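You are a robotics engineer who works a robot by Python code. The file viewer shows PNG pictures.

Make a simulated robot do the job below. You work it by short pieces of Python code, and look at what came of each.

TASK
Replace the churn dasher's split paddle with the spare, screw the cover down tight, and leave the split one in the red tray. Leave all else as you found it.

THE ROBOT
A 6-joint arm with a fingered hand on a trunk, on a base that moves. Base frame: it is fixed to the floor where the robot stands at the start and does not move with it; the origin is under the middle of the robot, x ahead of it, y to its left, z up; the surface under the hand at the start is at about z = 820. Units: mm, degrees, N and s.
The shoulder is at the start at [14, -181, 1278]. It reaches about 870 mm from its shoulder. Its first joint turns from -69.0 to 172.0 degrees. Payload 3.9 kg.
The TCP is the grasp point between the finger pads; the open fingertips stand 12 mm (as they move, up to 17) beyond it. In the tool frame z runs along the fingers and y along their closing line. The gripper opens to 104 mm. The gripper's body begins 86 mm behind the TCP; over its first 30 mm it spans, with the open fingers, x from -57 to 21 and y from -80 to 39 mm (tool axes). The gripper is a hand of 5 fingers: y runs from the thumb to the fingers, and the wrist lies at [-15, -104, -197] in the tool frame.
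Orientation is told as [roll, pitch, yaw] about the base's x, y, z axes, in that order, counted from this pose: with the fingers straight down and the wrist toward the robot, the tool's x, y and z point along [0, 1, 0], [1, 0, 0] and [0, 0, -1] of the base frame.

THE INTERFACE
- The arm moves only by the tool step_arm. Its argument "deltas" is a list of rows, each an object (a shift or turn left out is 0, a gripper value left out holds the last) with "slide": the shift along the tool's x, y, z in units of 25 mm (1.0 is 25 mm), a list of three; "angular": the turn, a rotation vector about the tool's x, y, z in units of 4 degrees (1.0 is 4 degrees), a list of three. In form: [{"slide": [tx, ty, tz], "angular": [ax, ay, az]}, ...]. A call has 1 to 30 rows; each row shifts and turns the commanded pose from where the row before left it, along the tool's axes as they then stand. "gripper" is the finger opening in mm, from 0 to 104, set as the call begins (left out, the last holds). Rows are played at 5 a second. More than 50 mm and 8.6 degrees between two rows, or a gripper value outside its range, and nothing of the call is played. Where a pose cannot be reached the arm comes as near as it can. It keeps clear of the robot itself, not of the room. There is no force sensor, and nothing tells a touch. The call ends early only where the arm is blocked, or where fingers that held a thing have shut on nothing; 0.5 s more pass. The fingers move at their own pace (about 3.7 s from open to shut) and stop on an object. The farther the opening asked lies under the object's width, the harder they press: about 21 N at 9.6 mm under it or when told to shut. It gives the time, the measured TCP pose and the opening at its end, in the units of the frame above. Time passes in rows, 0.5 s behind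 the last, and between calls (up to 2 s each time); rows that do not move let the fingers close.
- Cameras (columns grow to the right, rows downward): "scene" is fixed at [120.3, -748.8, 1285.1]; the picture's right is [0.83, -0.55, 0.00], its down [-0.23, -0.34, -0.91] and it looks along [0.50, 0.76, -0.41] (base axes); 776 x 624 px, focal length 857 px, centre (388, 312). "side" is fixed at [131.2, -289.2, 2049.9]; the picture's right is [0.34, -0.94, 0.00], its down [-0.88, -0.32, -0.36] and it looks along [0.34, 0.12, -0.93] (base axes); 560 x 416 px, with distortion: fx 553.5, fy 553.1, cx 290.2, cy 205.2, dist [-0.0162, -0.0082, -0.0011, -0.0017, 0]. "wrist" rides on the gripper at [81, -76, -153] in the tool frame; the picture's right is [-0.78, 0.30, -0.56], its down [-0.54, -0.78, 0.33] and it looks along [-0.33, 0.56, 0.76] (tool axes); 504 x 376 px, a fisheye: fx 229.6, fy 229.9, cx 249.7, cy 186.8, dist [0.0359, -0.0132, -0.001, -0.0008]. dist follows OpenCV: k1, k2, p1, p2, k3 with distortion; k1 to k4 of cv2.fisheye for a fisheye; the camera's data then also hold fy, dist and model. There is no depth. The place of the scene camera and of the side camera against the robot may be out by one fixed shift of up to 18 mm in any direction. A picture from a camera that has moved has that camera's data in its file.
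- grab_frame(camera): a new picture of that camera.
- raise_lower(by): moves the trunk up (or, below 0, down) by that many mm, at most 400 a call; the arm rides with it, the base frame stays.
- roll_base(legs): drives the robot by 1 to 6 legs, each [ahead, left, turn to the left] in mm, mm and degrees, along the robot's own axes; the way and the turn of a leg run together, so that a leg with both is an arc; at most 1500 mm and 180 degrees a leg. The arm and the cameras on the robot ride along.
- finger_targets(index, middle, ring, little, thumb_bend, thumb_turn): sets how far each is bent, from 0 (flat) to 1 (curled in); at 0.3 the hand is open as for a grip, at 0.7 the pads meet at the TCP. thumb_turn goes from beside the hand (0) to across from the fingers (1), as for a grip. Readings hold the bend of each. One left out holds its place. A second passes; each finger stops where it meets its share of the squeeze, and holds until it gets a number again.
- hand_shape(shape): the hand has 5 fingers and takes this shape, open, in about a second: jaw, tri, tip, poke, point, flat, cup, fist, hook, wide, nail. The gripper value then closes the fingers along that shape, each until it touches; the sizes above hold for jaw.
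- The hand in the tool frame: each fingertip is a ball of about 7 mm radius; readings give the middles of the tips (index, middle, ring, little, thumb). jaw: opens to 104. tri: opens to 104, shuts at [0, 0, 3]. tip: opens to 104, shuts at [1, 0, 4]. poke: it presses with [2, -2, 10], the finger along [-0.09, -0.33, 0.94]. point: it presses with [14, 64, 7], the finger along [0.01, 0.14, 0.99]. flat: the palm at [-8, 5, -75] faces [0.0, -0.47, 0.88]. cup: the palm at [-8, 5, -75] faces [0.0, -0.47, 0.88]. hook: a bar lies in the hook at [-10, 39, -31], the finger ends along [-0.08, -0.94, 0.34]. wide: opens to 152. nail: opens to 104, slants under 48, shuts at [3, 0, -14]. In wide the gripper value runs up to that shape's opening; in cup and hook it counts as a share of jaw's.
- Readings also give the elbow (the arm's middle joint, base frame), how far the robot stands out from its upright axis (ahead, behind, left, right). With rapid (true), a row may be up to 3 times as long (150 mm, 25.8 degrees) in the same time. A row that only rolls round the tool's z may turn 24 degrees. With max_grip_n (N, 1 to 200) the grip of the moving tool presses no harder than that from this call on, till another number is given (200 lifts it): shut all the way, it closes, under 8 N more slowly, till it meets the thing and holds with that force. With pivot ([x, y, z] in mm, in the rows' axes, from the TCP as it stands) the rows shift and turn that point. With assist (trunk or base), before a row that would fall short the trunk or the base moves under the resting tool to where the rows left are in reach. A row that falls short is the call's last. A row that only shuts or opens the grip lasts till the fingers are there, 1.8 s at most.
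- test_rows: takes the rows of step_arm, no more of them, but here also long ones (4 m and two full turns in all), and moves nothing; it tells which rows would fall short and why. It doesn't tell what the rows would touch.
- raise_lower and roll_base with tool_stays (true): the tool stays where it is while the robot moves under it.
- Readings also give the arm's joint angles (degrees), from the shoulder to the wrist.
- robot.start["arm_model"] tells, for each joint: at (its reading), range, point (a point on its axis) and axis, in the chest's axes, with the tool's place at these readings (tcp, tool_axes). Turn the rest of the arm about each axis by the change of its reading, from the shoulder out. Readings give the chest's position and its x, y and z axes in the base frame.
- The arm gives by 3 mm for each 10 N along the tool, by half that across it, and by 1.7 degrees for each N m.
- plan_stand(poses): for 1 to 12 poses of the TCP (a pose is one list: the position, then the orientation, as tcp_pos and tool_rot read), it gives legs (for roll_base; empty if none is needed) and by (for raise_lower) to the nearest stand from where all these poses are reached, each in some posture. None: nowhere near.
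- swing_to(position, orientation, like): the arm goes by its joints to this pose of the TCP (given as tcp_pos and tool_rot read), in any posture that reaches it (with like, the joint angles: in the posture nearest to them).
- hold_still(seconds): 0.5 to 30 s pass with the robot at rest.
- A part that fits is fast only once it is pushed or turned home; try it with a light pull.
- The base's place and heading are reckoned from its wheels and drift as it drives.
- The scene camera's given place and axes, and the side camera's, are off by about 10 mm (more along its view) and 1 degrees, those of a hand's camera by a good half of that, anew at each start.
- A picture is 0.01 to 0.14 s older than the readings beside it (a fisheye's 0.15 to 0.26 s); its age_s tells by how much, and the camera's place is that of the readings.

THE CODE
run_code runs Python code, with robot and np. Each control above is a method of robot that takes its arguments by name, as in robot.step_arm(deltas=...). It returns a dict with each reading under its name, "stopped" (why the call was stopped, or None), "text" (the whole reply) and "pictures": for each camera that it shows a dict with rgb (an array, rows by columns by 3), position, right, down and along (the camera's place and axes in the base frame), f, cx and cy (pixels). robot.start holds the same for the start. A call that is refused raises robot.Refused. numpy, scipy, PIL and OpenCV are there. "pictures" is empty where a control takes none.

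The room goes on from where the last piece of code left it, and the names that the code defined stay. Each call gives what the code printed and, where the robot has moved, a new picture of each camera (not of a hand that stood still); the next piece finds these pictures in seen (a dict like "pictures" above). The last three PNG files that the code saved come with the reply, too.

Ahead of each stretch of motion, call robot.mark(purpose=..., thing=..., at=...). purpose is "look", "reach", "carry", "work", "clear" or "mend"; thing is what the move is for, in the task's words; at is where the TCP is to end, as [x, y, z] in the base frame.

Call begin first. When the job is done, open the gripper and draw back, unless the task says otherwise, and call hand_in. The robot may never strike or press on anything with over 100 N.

Request:
begin()

```text
The code runs in /workdir/runs/start0.
t: 0.0
tcp_pos: [445.9, -396.5, 1065.6]
tool_rot: [0.0, -0.1, 0.1]
finger_gap: 103.8
shape: jaw
bend: [0.3, 0.3, 0.3, 0.3, 0.3, 0.97]
fingertips: [[6.4, 58.5, 3.0], [-10.6, 59.1, 3.8], [-27.9, 59.0, -0.2], [-43.1, 57.0, -19.2], [0.0, -59.6, 2.4]]
joint angles: [4.8, 72.8, 0.0, 124.9, 57.1, -72.2, 35.0]
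elbow: [49.9, -496.4, 1183.4]
trunk travel left (down, up): [-381.0, 76.0]
robot x, y, heading: [-1.7, 1.3, 0.3]
stands out: [522.0, 284.0, 284.0, 579.0]
chest position: [-24.9, -5.4, 1278.5]
chest axes: [[0.9999, 0.0001, -0.0169], [0.0, 1.0, 0.0038], [0.0169, -0.0038, 0.9999]]
at 0 s; pictures: scene, wrist, side
```

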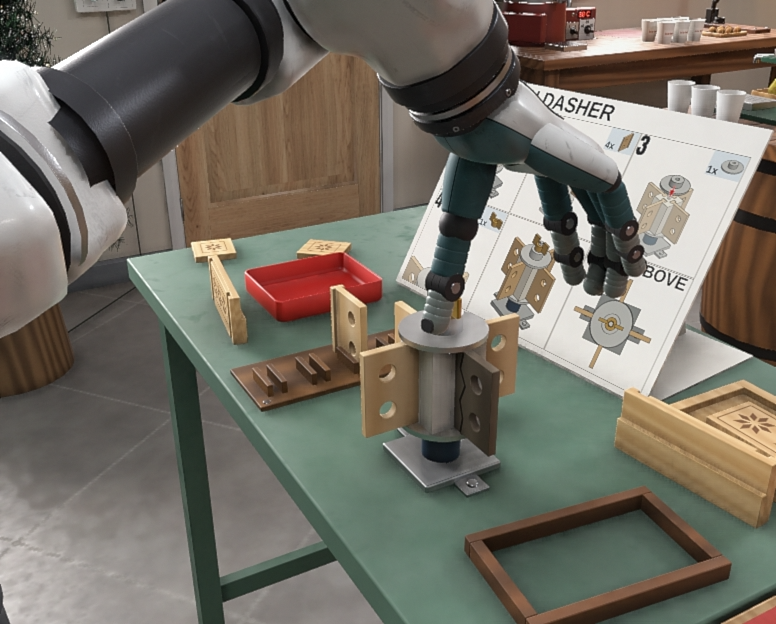

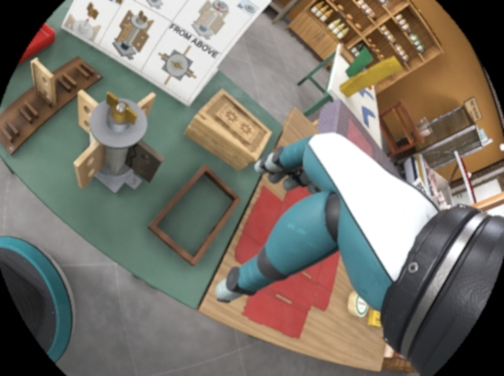

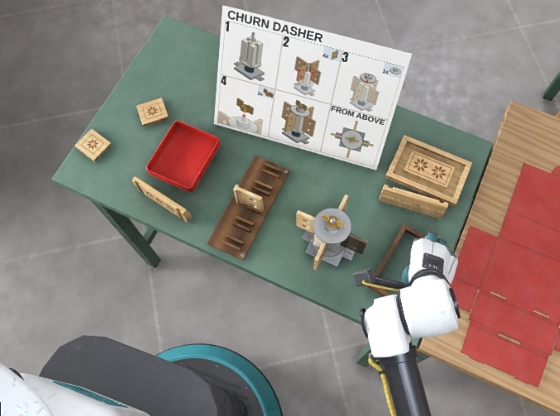

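```python
from PIL import Image
import cv2, json
st=robot.start
print({k:(v if k not in('pictures','text') else None) for k,v in st.items()})
P=st['pictures']
for k,v in P.items():
    print(k,{a:b for a,b in v.items() if a!='rgb'})
def crop(p,x0,y0,x1,y1,s,name):
    im=Image.fromarray(p['rgb'] if isinstance(p,dict) else p).crop((x0,y0,x1,y1)).resize((int((x1-x0)*s),int((y1-y0)*s)),Image.BICUBIC)
    im.save(name); return im
crop(P['side'],200,0,420,180,5,'a.png')
crop(P['scene'],300,250,560,510,4,'b.png')
crop(P['wrist'],0,0,260,220,4,'c.png')
```

```text
{'stopped': None, 'text': None, 't': 0.0, 'tcp_pos': [445.9, -396.5, 1065.6], 'tool_rot': [0.0, -0.1, 0.1], 'finger_gap': 103.8, 'shape': 'jaw', 'bend': [0.3, 0.3, 0.3, 0.3, 0.3, 0.97], 'fingertips': [[6.4, 58.5, 3.0], [-10.6, 59.1, 3.8], [-27.9, 59.0, -0.2], [-43.1, 57.0, -19.2], [0.0, -59.6, 2.4]], 'joint angles': [4.8, 72.8, 0.0, 124.9, 57.1, -72.2, 35.0], 'elbow': [49.9, -496.4, 1183.4], 'trunk travel left (down, up)': [-381.0, 76.0], 'robot x, y, heading': [-1.7, 1.3, 0.3], 'stands out': [522.0, 284.0, 284.0, 579.0], 'chest position': [-24.9, -5.4, 1278.5], 'chest axes': [[0.9999, 0.0001, -0.0169], [0.0, 1.0, 0.0038], [0.0169, -0.0038, 0.9999]], 'pictures': None, 'arm_model': {'at': [4.77, 72.78, 0.0, 124.89, 57.07, -72.18, 34.97], 'range': [[-66.0, 170.0], [-23.0, 147.0], [0.0, 0.0], [2.0, 144.0], [-164.0, 164.0], [-115.0, 115.0], [-172.0, 172.0]], 'point': [[39.6, -106.7, 1.5], [39.6, -176.4, 1.7], [42.0, -271.3, -27.2], [77.5, -492.9, -92.2], [173.0, -463.2, -75.1], [366.5, -400.9, -4.6], [400.3, -401.2, -47.9]], 'axis': [[-0.0001, -1.0, 0.0038], [-0.9965, -0.0003, -0.0834], [0.0, 0.0, 0.0], [-0.0797, -0.2924, 0.953], [0.8033, 0.5472, 0.2351], [0.452, -0.8172, 0.3575], [0.615, -0.0048, -0.7885]], 'slides': [False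, False, False, False, False, False, False], 'tcp': [474.2, -387.1, -200.1], 'tool_axes': [[-0.0002, 1.0, -0.0062], [0.9999, 0.0003, 0.0166], [0.0166, -0.0062, -0.9998]]}}
scene {'position': array([ 120.3, -748.8, 1285.1]), 'right': array([ 0.8326, -0.5538,  0.    ]), 'down': array([-0.2277, -0.3423, -0.9116]), 'along': array([ 0.5048,  0.759 , -0.4111]), 'f': 857.2, 'cx': 388.0, 'cy': 312.0, 'age_s': 0.086}
wrist {'position': array([ 370.2, -314.5, 1217.7]), 'right': array([ 0.2969, -0.7762,  0.5563]), 'down': array([-0.7767, -0.5352, -0.3323]), 'along': array([ 0.5556, -0.3333, -0.7617]), 'f': 229.6, 'cx': 249.7, 'cy': 186.8, 'fy': 229.9, 'dist': array([ 0.0359, -0.0132, -0.001 , -0.0008]), 'model': 'fisheye', 'age_s': 0.218}
side {'position': array([ 131.2, -289.2, 2049.9]), 'right': array([ 0.3389, -0.9408,  0.    ]), 'down': array([-0.8767, -0.3158, -0.363 ]), 'along': array([ 0.3415,  0.123 , -0.9318]), 'f': 553.5, 'cx': 290.2, 'cy': 205.2, 'fy': 553.1, 'dist': array([-0.0162, -0.0082, -0.0011, -0.0017,  0.    ]), 'model': 'radial', 'age_s': 0.085}
at 0 s; pictures: a.png, b.png, c.png
```

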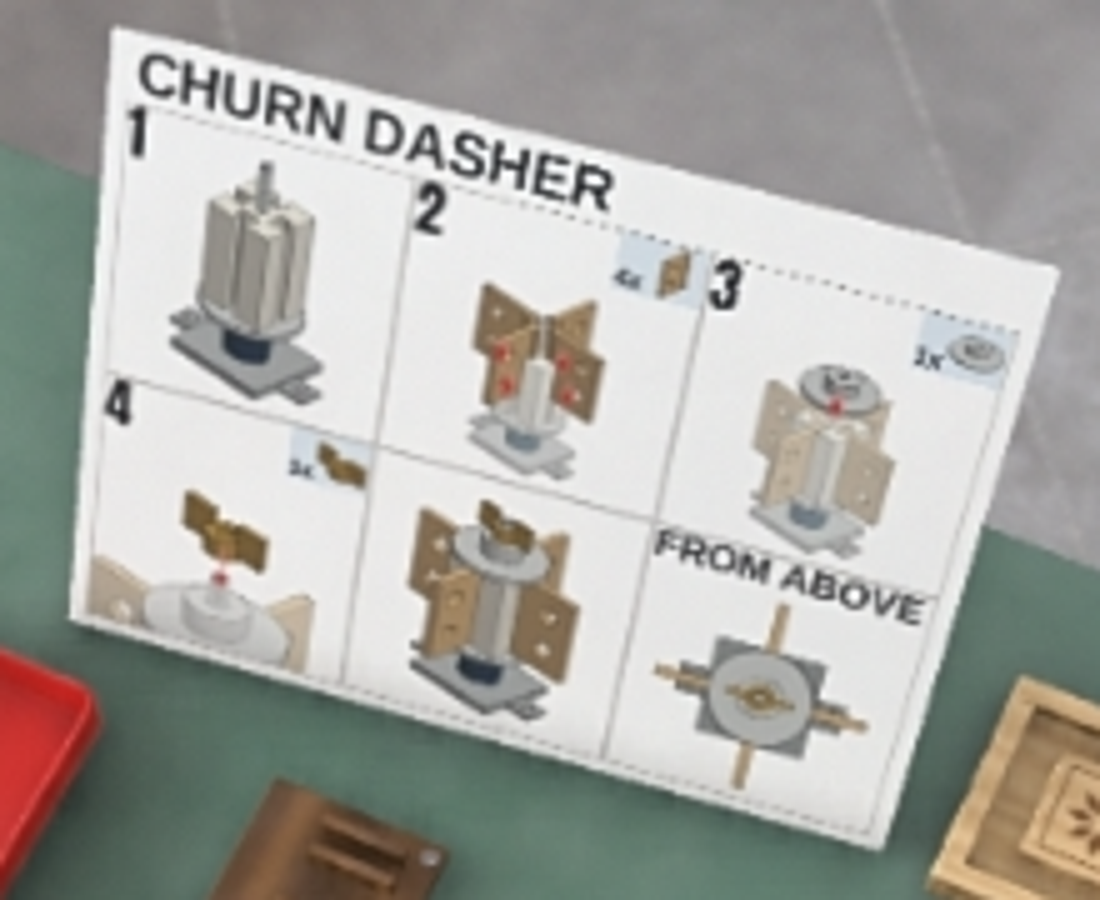

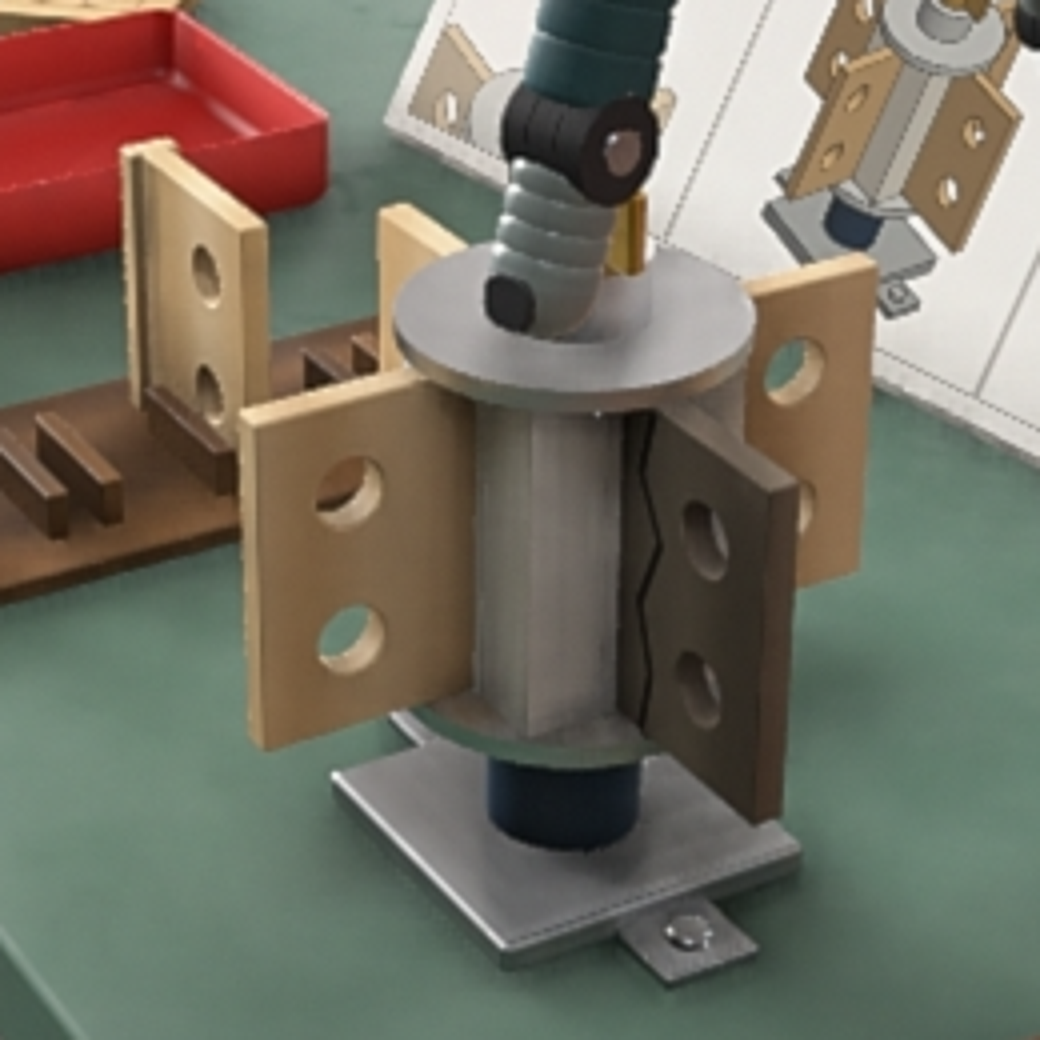

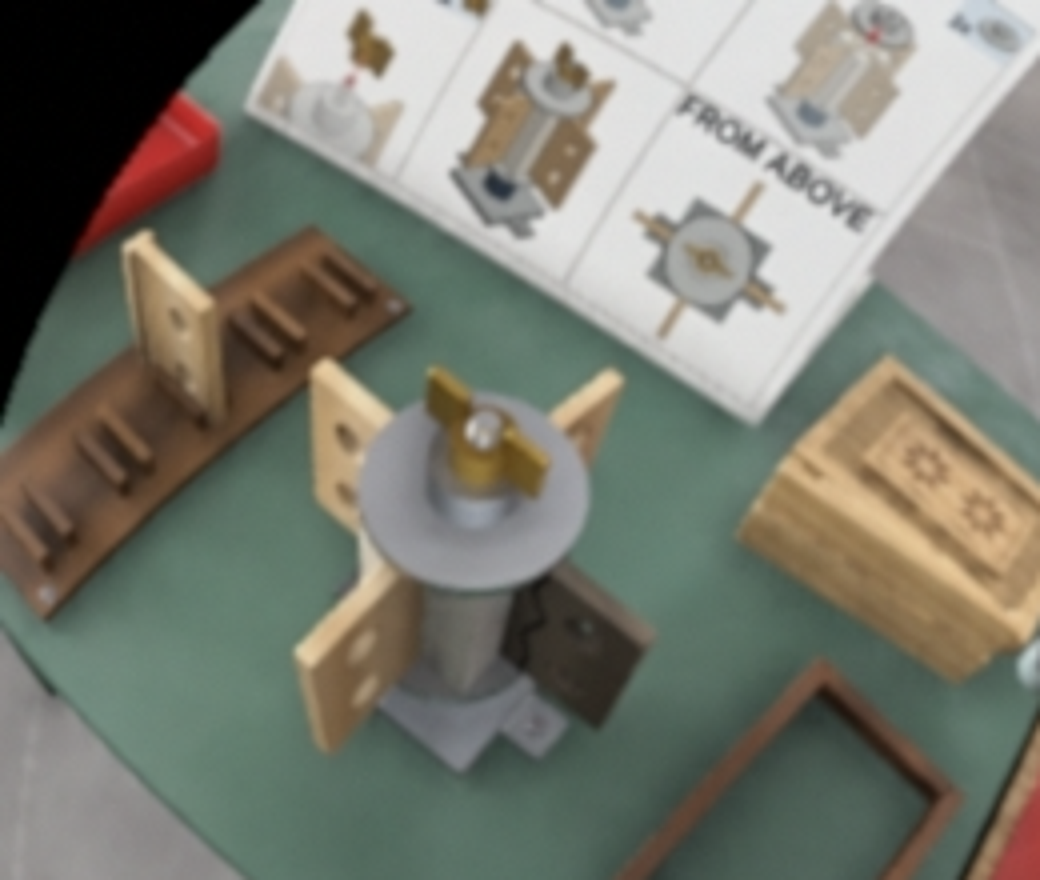

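```python
def avg(cam,n=8):
    fs=[robot.grab_frame(camera=cam)['pictures'][cam] for i in range(n)]
    p=dict(fs[-1]); p['rgb']=np.clip(np.mean([f['rgb'].astype(float) for f in fs],0)+.5,0,255).astype(np.uint8); return p
r=robot.grab_frame(camera='side'); print(r.keys(), r['text'])
A0={c:avg(c,6) for c in ['scene','side','wrist']}
from PIL import ImageDraw
def cropg(p,x0,y0,x1,y1,s,name,pts=None,step=10,lines=None):
    im=Image.fromarray(p['rgb'] if isinstance(p,dict) else p).crop((x0,y0,x1,y1)).resize((int((x1-x0)*s),int((y1-y0)*s)),Image.LANCZOS)
    d=ImageDraw.Draw(im)
    for x in range((x0+step-1)//step*step,x1,step):
        X=(x+.5-x0)*s; d.line([(X,0),(X,6)],fill=(255,255,0)); d.text((X-8,8),str(x),fill=(255,255,0))
    for y in range((y0+step-1)//step*step,y1,step):
        Y=(y+.5-y0)*s; d.line([(0,Y),(6,Y)],fill=(255,255,0)); d.text((8,Y-5),str(y),fill=(255,255,0))
    if pts is not None:
        for q in pts:
            X=(q[0]+.5-x0)*s;Y=(q[1]+.5-y0)*s
            d.ellipse([X-2,Y-2,X+2,Y+2],outline=(255,0,0))
    if lines is not None:
        for L in lines:
            d.line([((q[0]+.5-x0)*s,(q[1]+.5-y0)*s) for q in L],fill=(255,0,0))
    if name: im.save(name)
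    return im
cropg(A0['side'],280,180,390,280,9,'a.png')
cropg(A0['side'],195,145,305,265,8,'b.png')
cropg(A0['wrist'],65,80,175,200,8,'c.png')
```

```text
dict_keys(['stopped', 'text', 'taken', 'pictures']) taken
at 0 s; pictures: a.png, b.png, c.png
```

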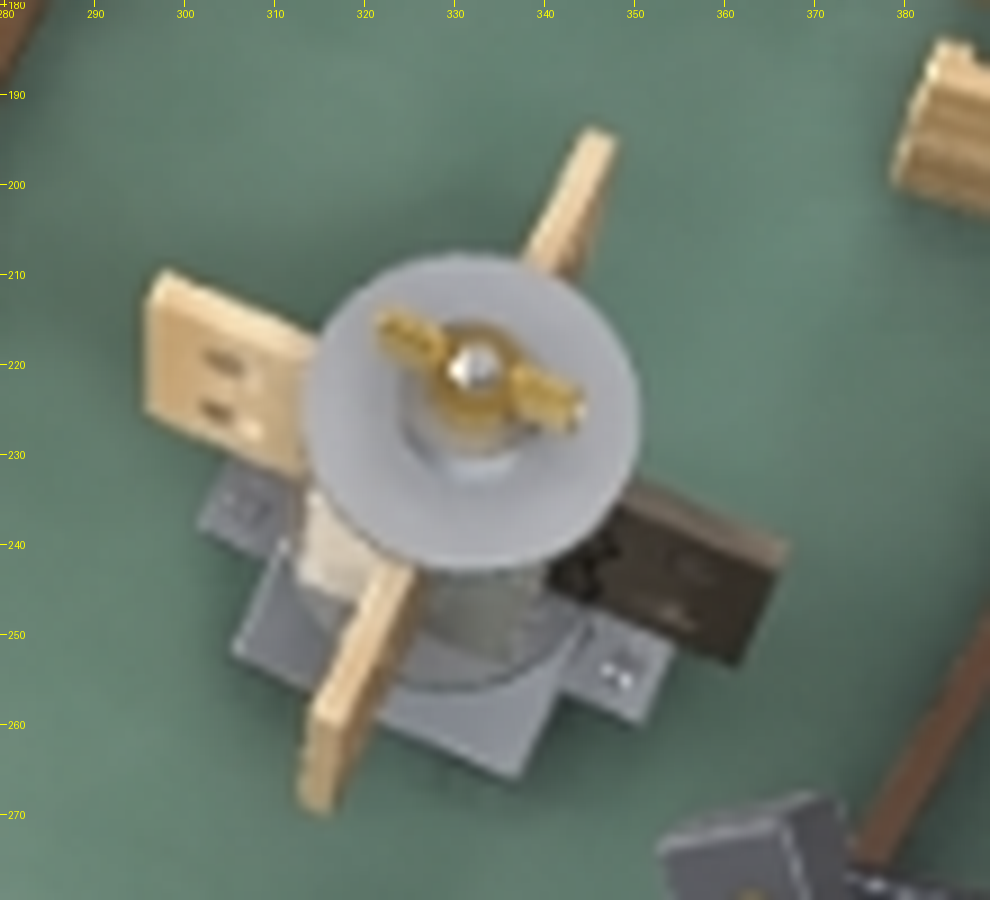

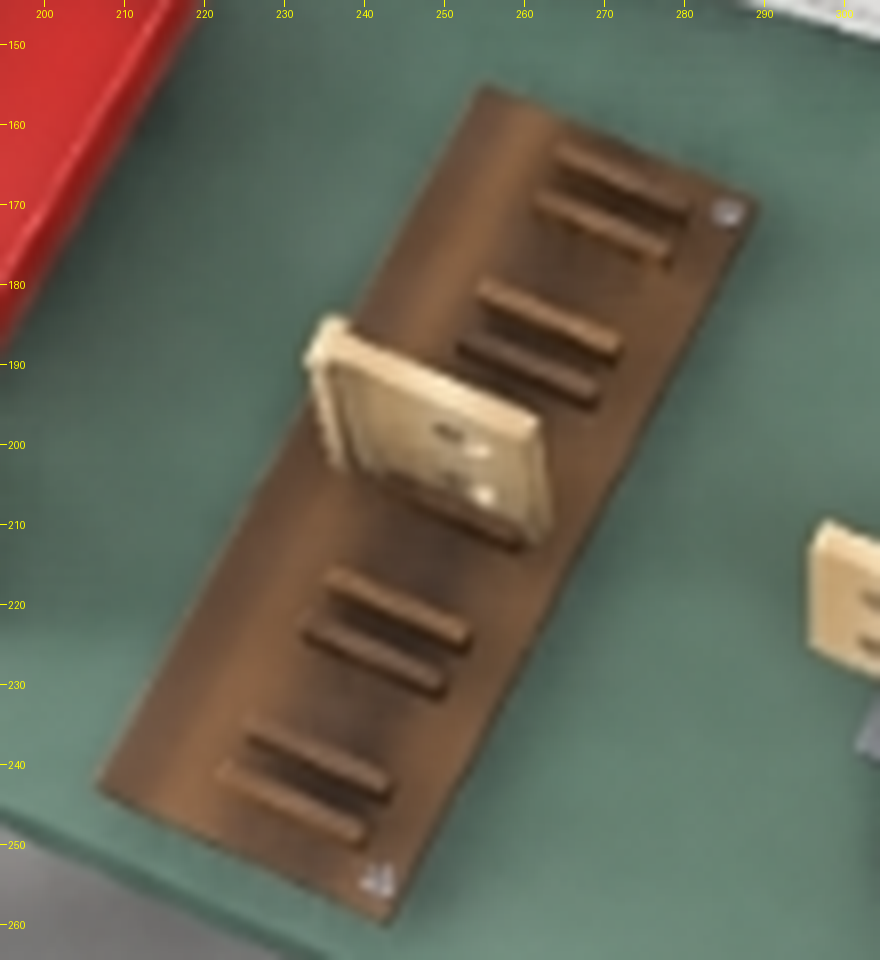

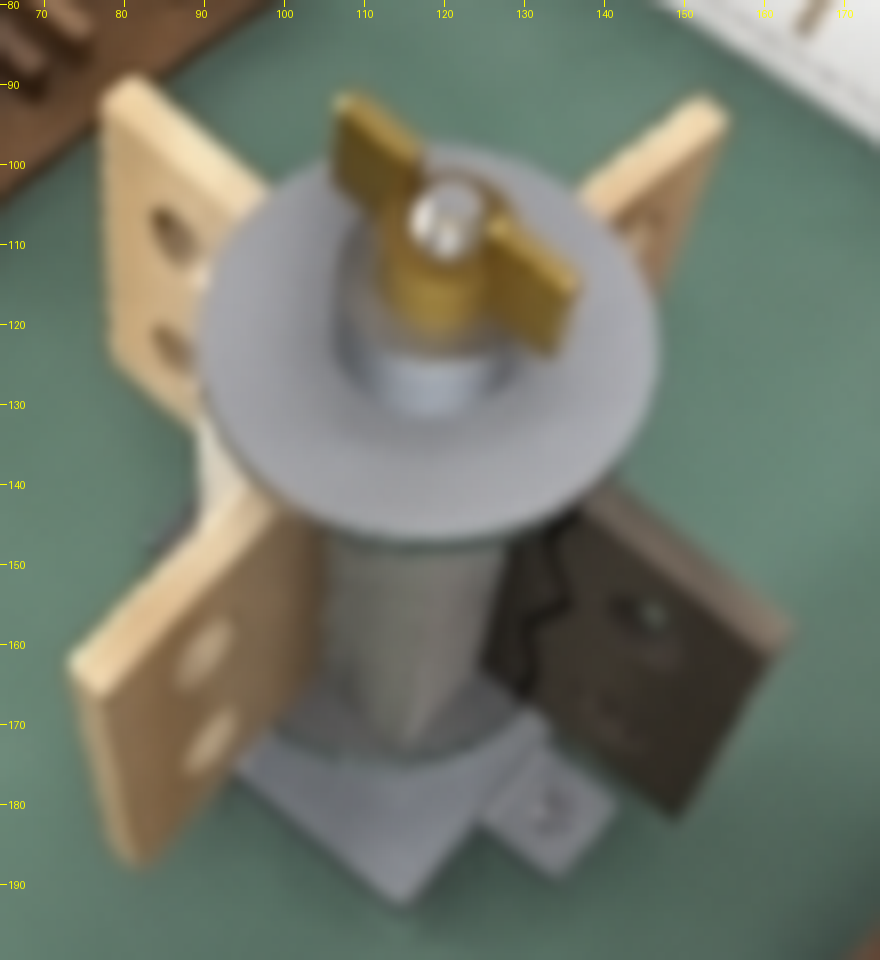

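```python
cropg(A0['scene'],350,280,530,505,5,'a.png')
cropg(A0['scene'],220,240,400,420,6,'b.png')
cropg(A0['wrist'],0,40,120,165,8,'c.png')
```

```text
at 0 s; pictures: a.png, b.png, c.png
```

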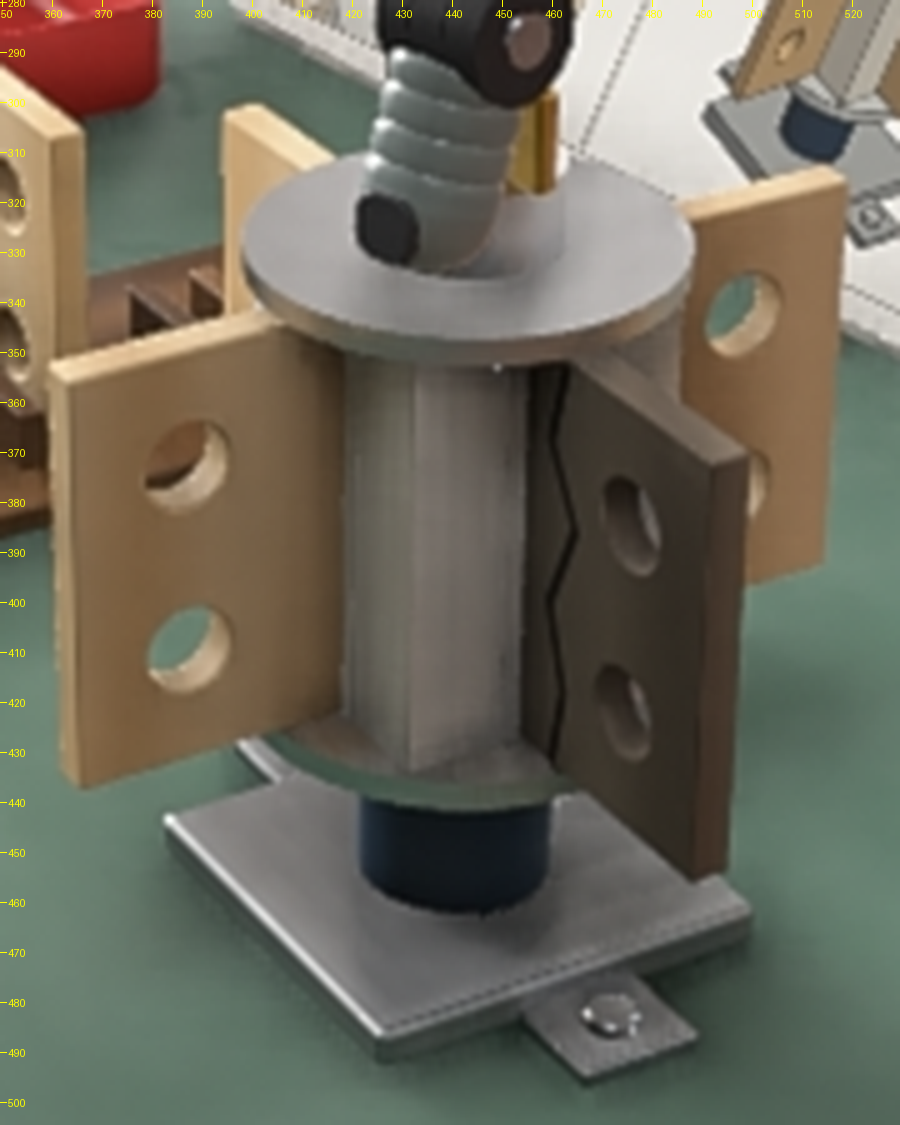

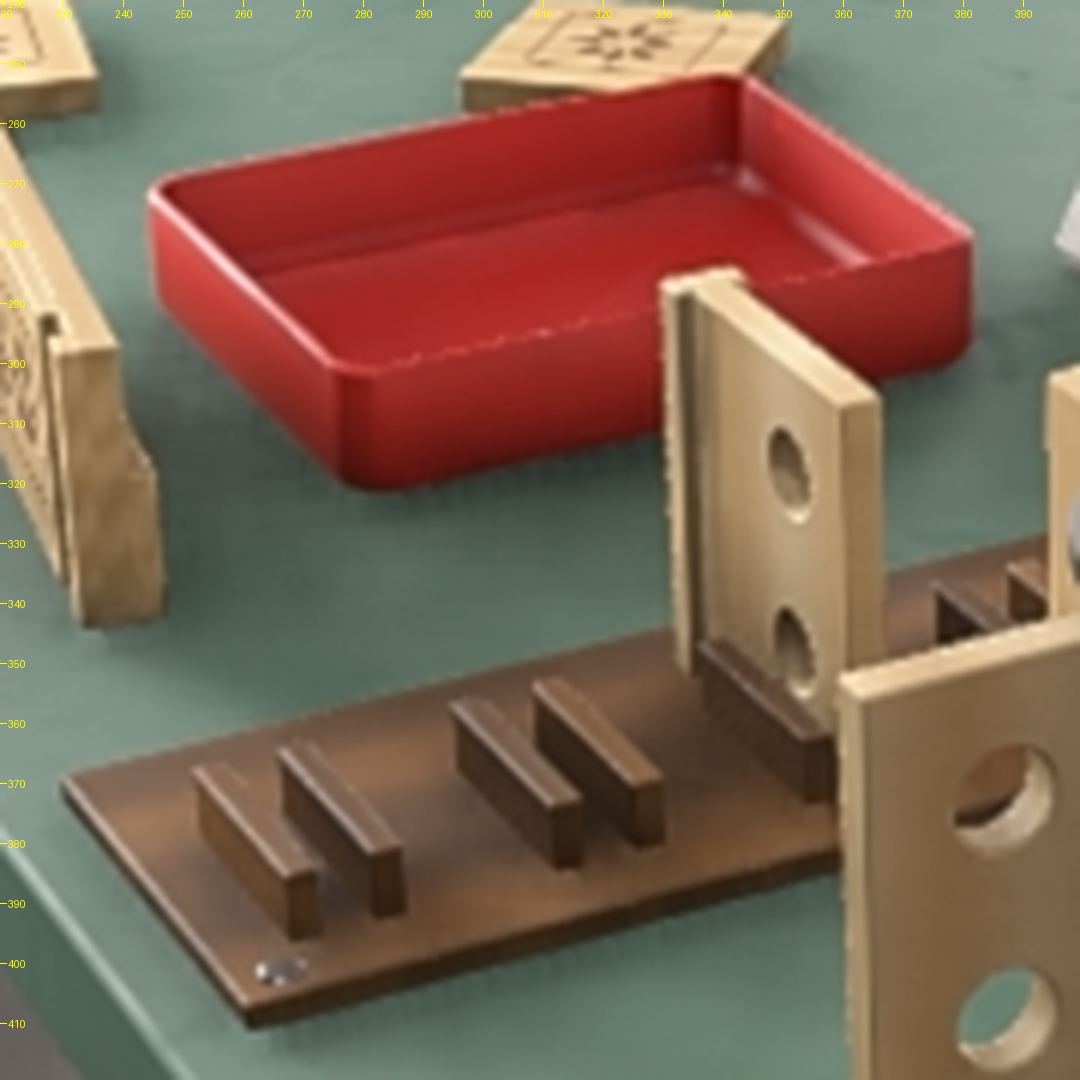

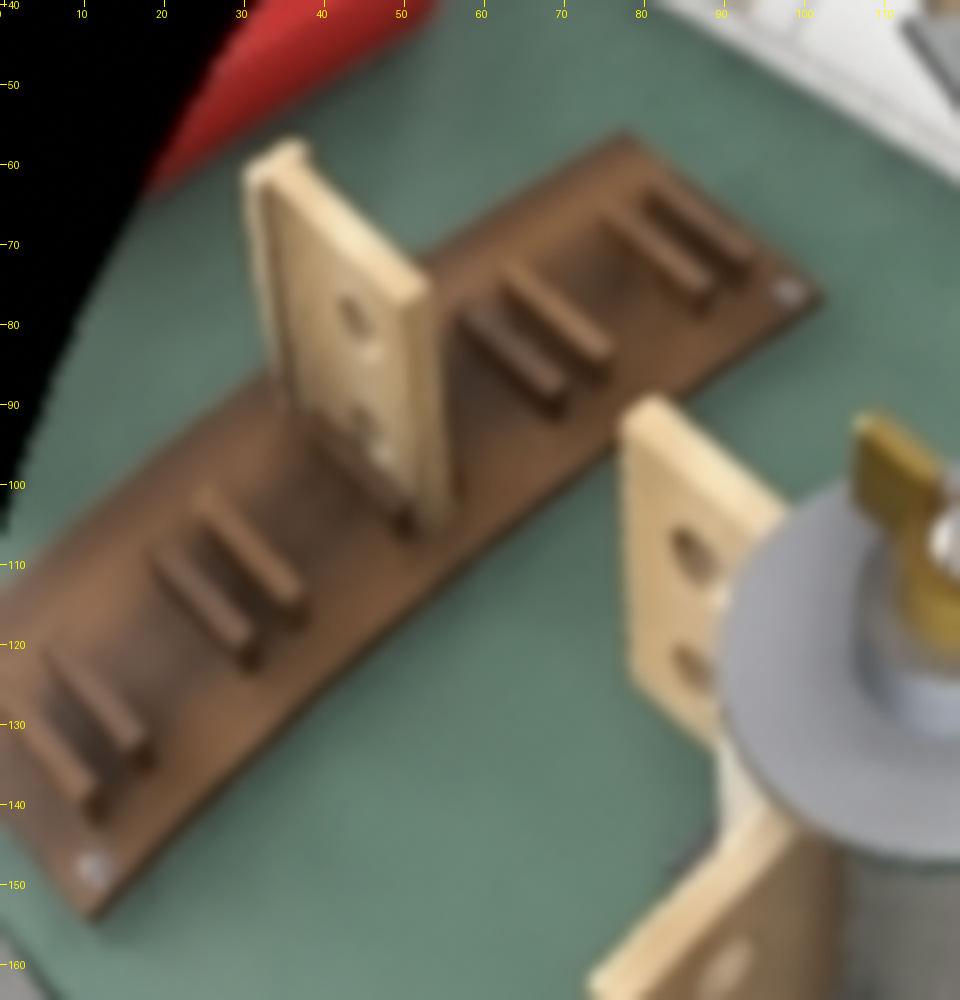

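```python
from scipy.spatial.transform import Rotation as Rot
from scipy.optimize import least_squares
np.set_printoptions(precision=2,suppress=True,linewidth=150)
R0=np.array([[0,1,0],[1,0,0],[0,0,-1.]]).T
def RPY(r): return Rot.from_euler('xyz',r,degrees=True).as_matrix()@R0
def toRPY(R): return Rot.from_matrix(R@R0.T).as_euler('xyz',degrees=True)
def camRt(p,corr=None):
    R=np.array([p['right'],p['down'],p['along']]).T
    u,_,vt=np.linalg.svd(R); R=u@vt
    t=np.array(p['position'],float)
    if corr is not None:
        t=t+R@corr[:3]; R=R@Rot.from_rotvec(np.radians(corr[3:6])).as_matrix()
    return R,t
def proj(p,X,corr=None):
    R,t=camRt(p,corr); Y=(np.atleast_2d(X)-t)@R
    fx=p['f'];fy=p.get('fy',fx); m=p.get('model')
    if m=='fisheye':
        r=np.hypot(Y[:,0],Y[:,1])+1e-12; th=np.arctan2(r,Y[:,2]); k=p['dist']
        td=th*(1+k[0]*th**2+k[1]*th**4+k[2]*th**6+k[3]*th**8); x=Y[:,0]/r*td;y=Y[:,1]/r*td
    else:
        x=Y[:,0]/Y[:,2];y=Y[:,1]/Y[:,2]
        if m=='radial':
            k1,k2,p1,p2,k3=p['dist'];r2=x*x+y*y;g=1+k1*r2+k2*r2**2+k3*r2**3
            x,y=x*g+2*p1*x*y+p2*(r2+2*x*x),y*g+p1*(r2+2*y*y)+2*p2*x*y
    return np.stack([fx*x+p['cx'],fy*y+p['cy']],1)
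def ray(p,uv,corr=None):
    R,t=camRt(p,corr); fx=p['f'];fy=p.get('fy',fx); m=p.get('model')
    x=(uv[0]-p['cx'])/fx;y=(uv[1]-p['cy'])/fy
    if m=='fisheye':
        td=np.hypot(x,y);th=td;k=p['dist']
        for i in range(30): th=td/(1+k[0]*th**2+k[1]*th**4+k[2]*th**6+k[3]*th**8)
        d=np.array([x/td*np.sin(th),y/td*np.sin(th),np.cos(th)])
    else:
        if m=='radial':
            x,y=cv2.undistortPoints(np.array([[[x,y]]],float),np.eye(3),np.array(p['dist']))[0,0]
        d=np.array([x,y,1]);d=d/np.linalg.norm(d)
    return t,R@d
def onz(p,uv,z,corr=None):
    t,d=ray(p,uv,corr); return t+d*(z-t[2])/d[2]
def tri(rs):
    A=np.zeros((3,3));b=np.zeros(3)
    for t,d in rs:
        M=np.eye(3)-np.outer(d,d);A+=M;b+=M@t
    X=np.linalg.solve(A,b)
    return X,[np.linalg.norm(np.cross(X-t,d)) for t,d in rs]
VIEWS={'sc':('scene',A0['scene']),'si':('side',A0['side']),'w0':('wrist',A0['wrist'])}
OBS={'sc':dict(pn=(361.7,354.1),ps=(495.3,371.7),pf=(516.7,314.3),pl=(397.5,300.9),b1=(425.7,487.1),b2=(382.7,443.5),ts=(471.9,481.9),
  rs1=(266.3,400.8),rc1=(260.7,407.8),rc2=(229.8,369.5),so=(362.8,306.5),sr=(336.2,285.3),psb=(488.1,455.9)),
 'si':dict(pn=(315.4,259.5),ps=(366.5,241.3),pf=(346.4,194.3),pl=(296.9,210.9),b1=(336.9,265.6),b2=(305.4,251.6),ts=(348.2,254.2),stud=(332.3,220.2),wl=(321.7,215.3),wr=(344.3,224.8),
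  rs1=(241.8,254.5),rs2=(285.4,170.9),rc1=(243,259.5),rc2=(206.6,242.6),rc3=(255,155.1),rc4=(289.8,169.9),so=(261.1,197.9),sr=(234.3,186.6),psb=(361.3,253.7)),
 'w0':dict(pn=(75.3,164.3),ps=(162.4,159.3),pf=(154,92.9),pl=(79.1,90.5),b1=(114.9,192.2),ts=(133.3,180.5),stud=(120.8,105.5),wl=(107.6,91.8),wr=(136.1,114.9),
  rs1=(11.1,148),rs2=(98.1,75.9),so=(51.1,76),sr=(33.5,59.3),rc3=(77.8,55.5),rc4=(102.8,76.3),rc1=(11,154.6),psb=(149.1,182.5))}
names=sorted({n for v in OBS.values() for n in v})
for n in names:
    rs=[ray(VIEWS[v][1],OBS[v][n]) for v in OBS if n in OBS[v]]
    X,e=tri(rs); print(n,X,np.array(e))
tp=np.array(st['tcp_pos']);Rt=RPY(st['tool_rot']);ft=tp+np.array(st['fingertips'])@Rt.T
print(ft)
cropg(A0['scene'],400,190,670,350,4,'a.png',pts=proj(A0['scene'],ft))
cropg(A0['wrist'],200,130,340,320,5,'b.png',pts=proj(A0['wrist'],ft))
```

```text
b1 [ 473.13 -271.65  858.66] [2.21 8.42 9.33]
b2 [ 475.49 -202.73  861.49] [2. 2.]
pf [ 586.34 -245.47  977.5 ] [2.34 4.79 6.78]
pl [ 517.85 -164.44  977.98] [1.29 1.11 1.68]
pn [ 437.39 -231.66  976.62] [2.06 6.29 6.77]
ps [ 506.05 -312.5   975.6 ] [2.23 8.05 9.33]
psb [ 503.19 -312.18  900.19] [2.75 8.81 9.95]
rc1 [418.18 -75.6  854.53] [0.61 6.94 6.45]
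rc2 [422.86  14.49 855.12] [3.11 3.11]
rc3 [661.96  -7.91 854.41] [0.34 0.34]
rc4 [ 648.11 -100.35  863.54] [1.92 1.92]
rs1 [426.87 -69.24 856.96] [0.89 6.35 5.58]
rs2 [643.   -91.55 862.39] [1.5 1.5]
so [535.89 -77.23 935.08] [0.51 1.52 1.02]
sr [542.82 -13.19 932.47] [2.01 2.97 3.28]
stud [ 501.64 -241.4  1029.75] [2.13 2.13]
ts [ 507.3  -287.07  859.07] [ 4.06  9.05 10.16]
wl [ 505.04 -219.38 1029.94] [1.05 1.05]
wr [ 494.75 -265.25 1042.87] [3.83 3.83]
[[ 504.39 -390.   1062.7 ]
 [ 505.02 -407.   1061.9 ]
 [ 504.95 -424.3  1065.9 ]
 [ 502.94 -439.5  1084.9 ]
 [ 386.3  -396.6  1063.1 ]]
at 0 s; pictures: a.png, b.png
```

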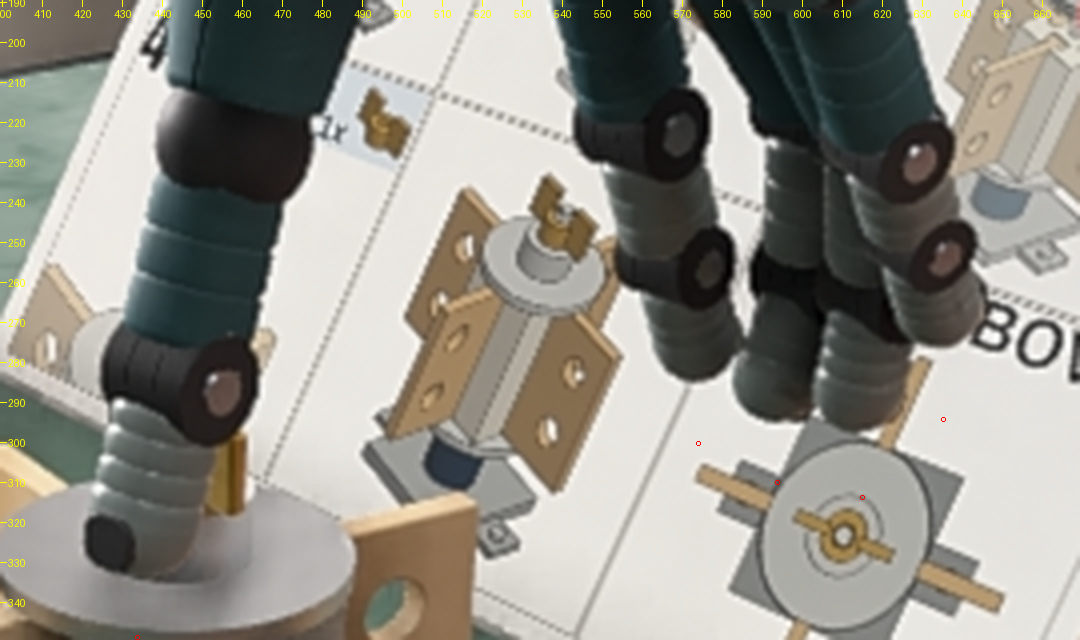

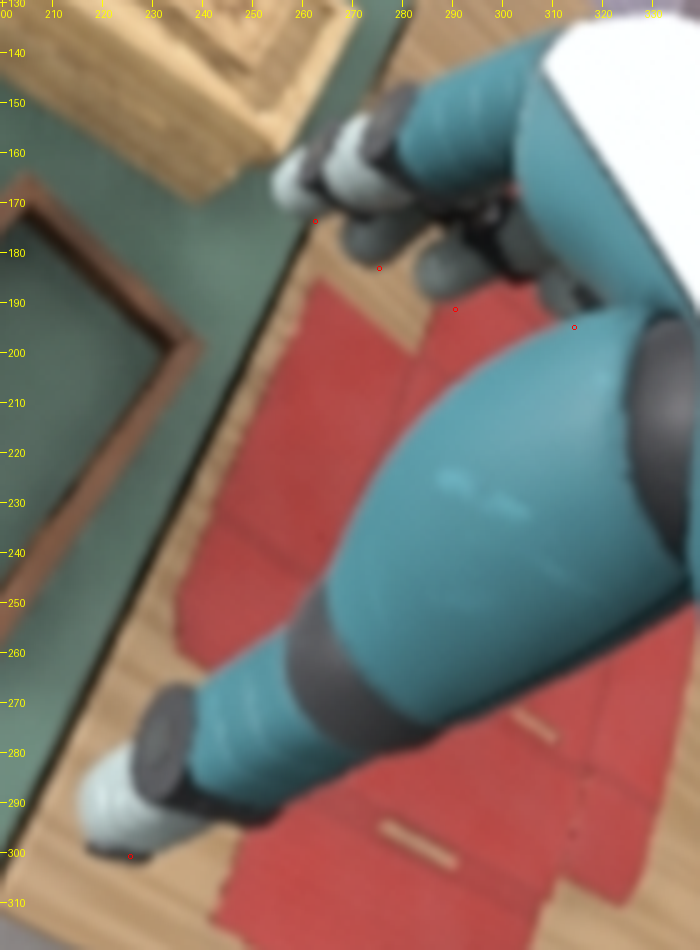

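```python
cropg(A0['scene'],450,365,776,624,3.5,'a.png',step=20)
cropg(A0['side'],340,120,490,320,5,'b.png')
cropg(A0['wrist'],140,80,290,275,5,'c.png')
```

```text
at 0 s; pictures: a.png, b.png, c.png
```

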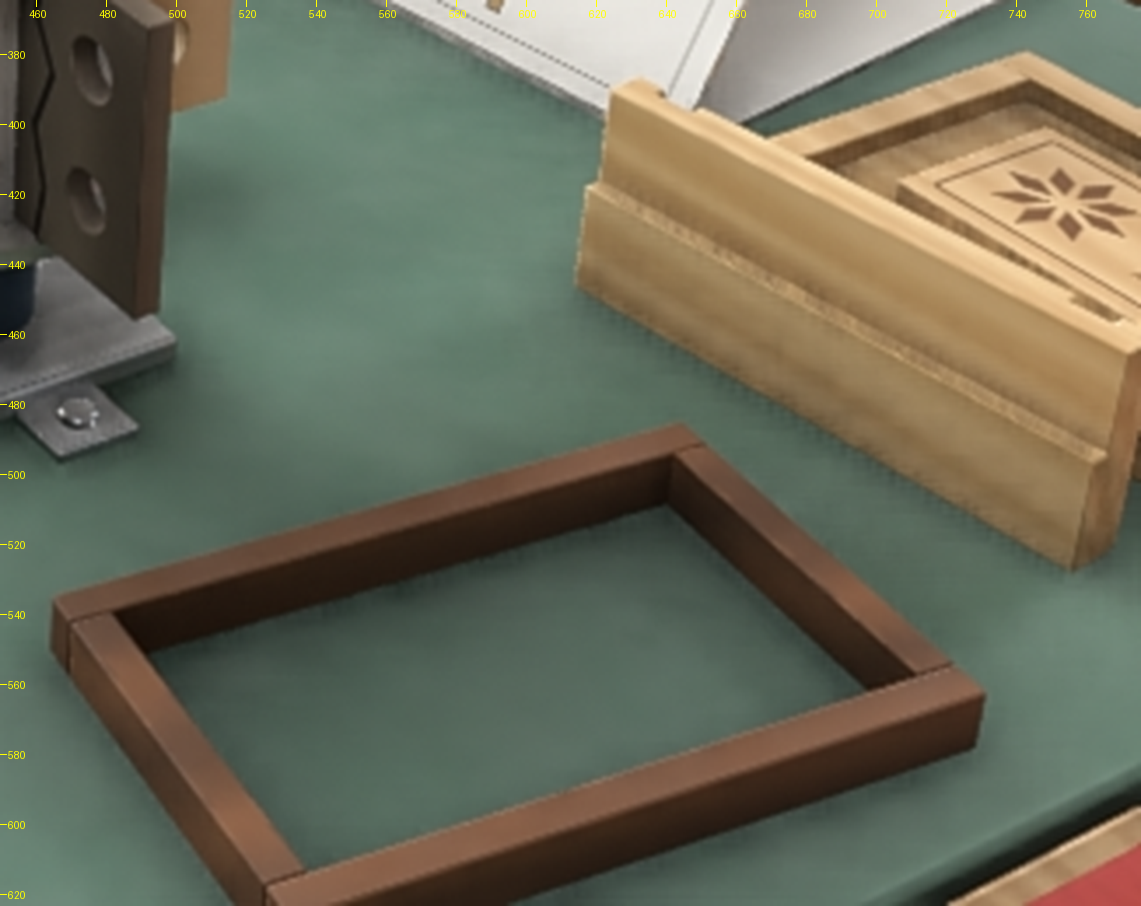

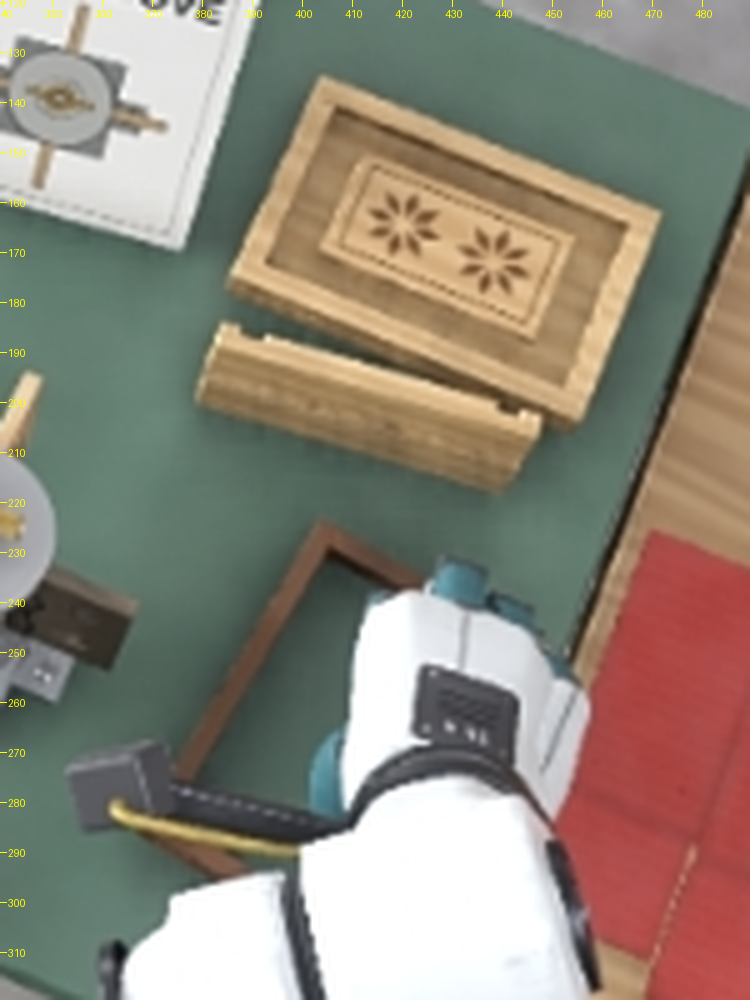

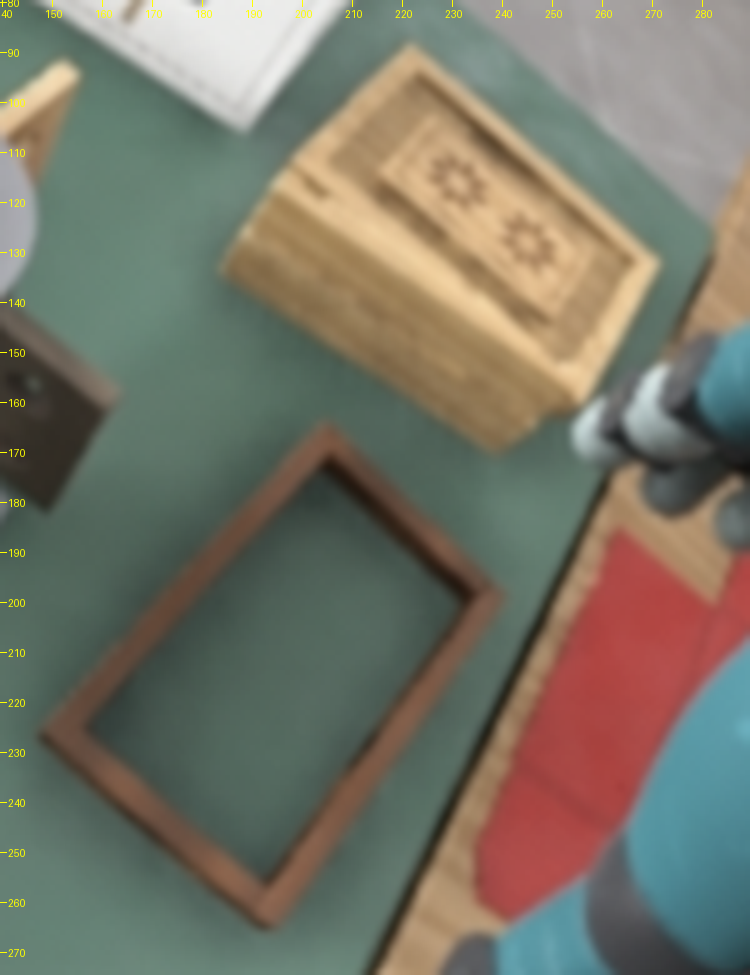

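```python
cropg(A0['scene'],115,195,435,420,3.5,'a.png',step=20)
cropg(A0['side'],40,70,250,240,5,'b.png')
cropg(A0['wrist'],50,0,280,120,5,'c.png')
```

```text
at 0 s; pictures: a.png, b.png, c.png
```

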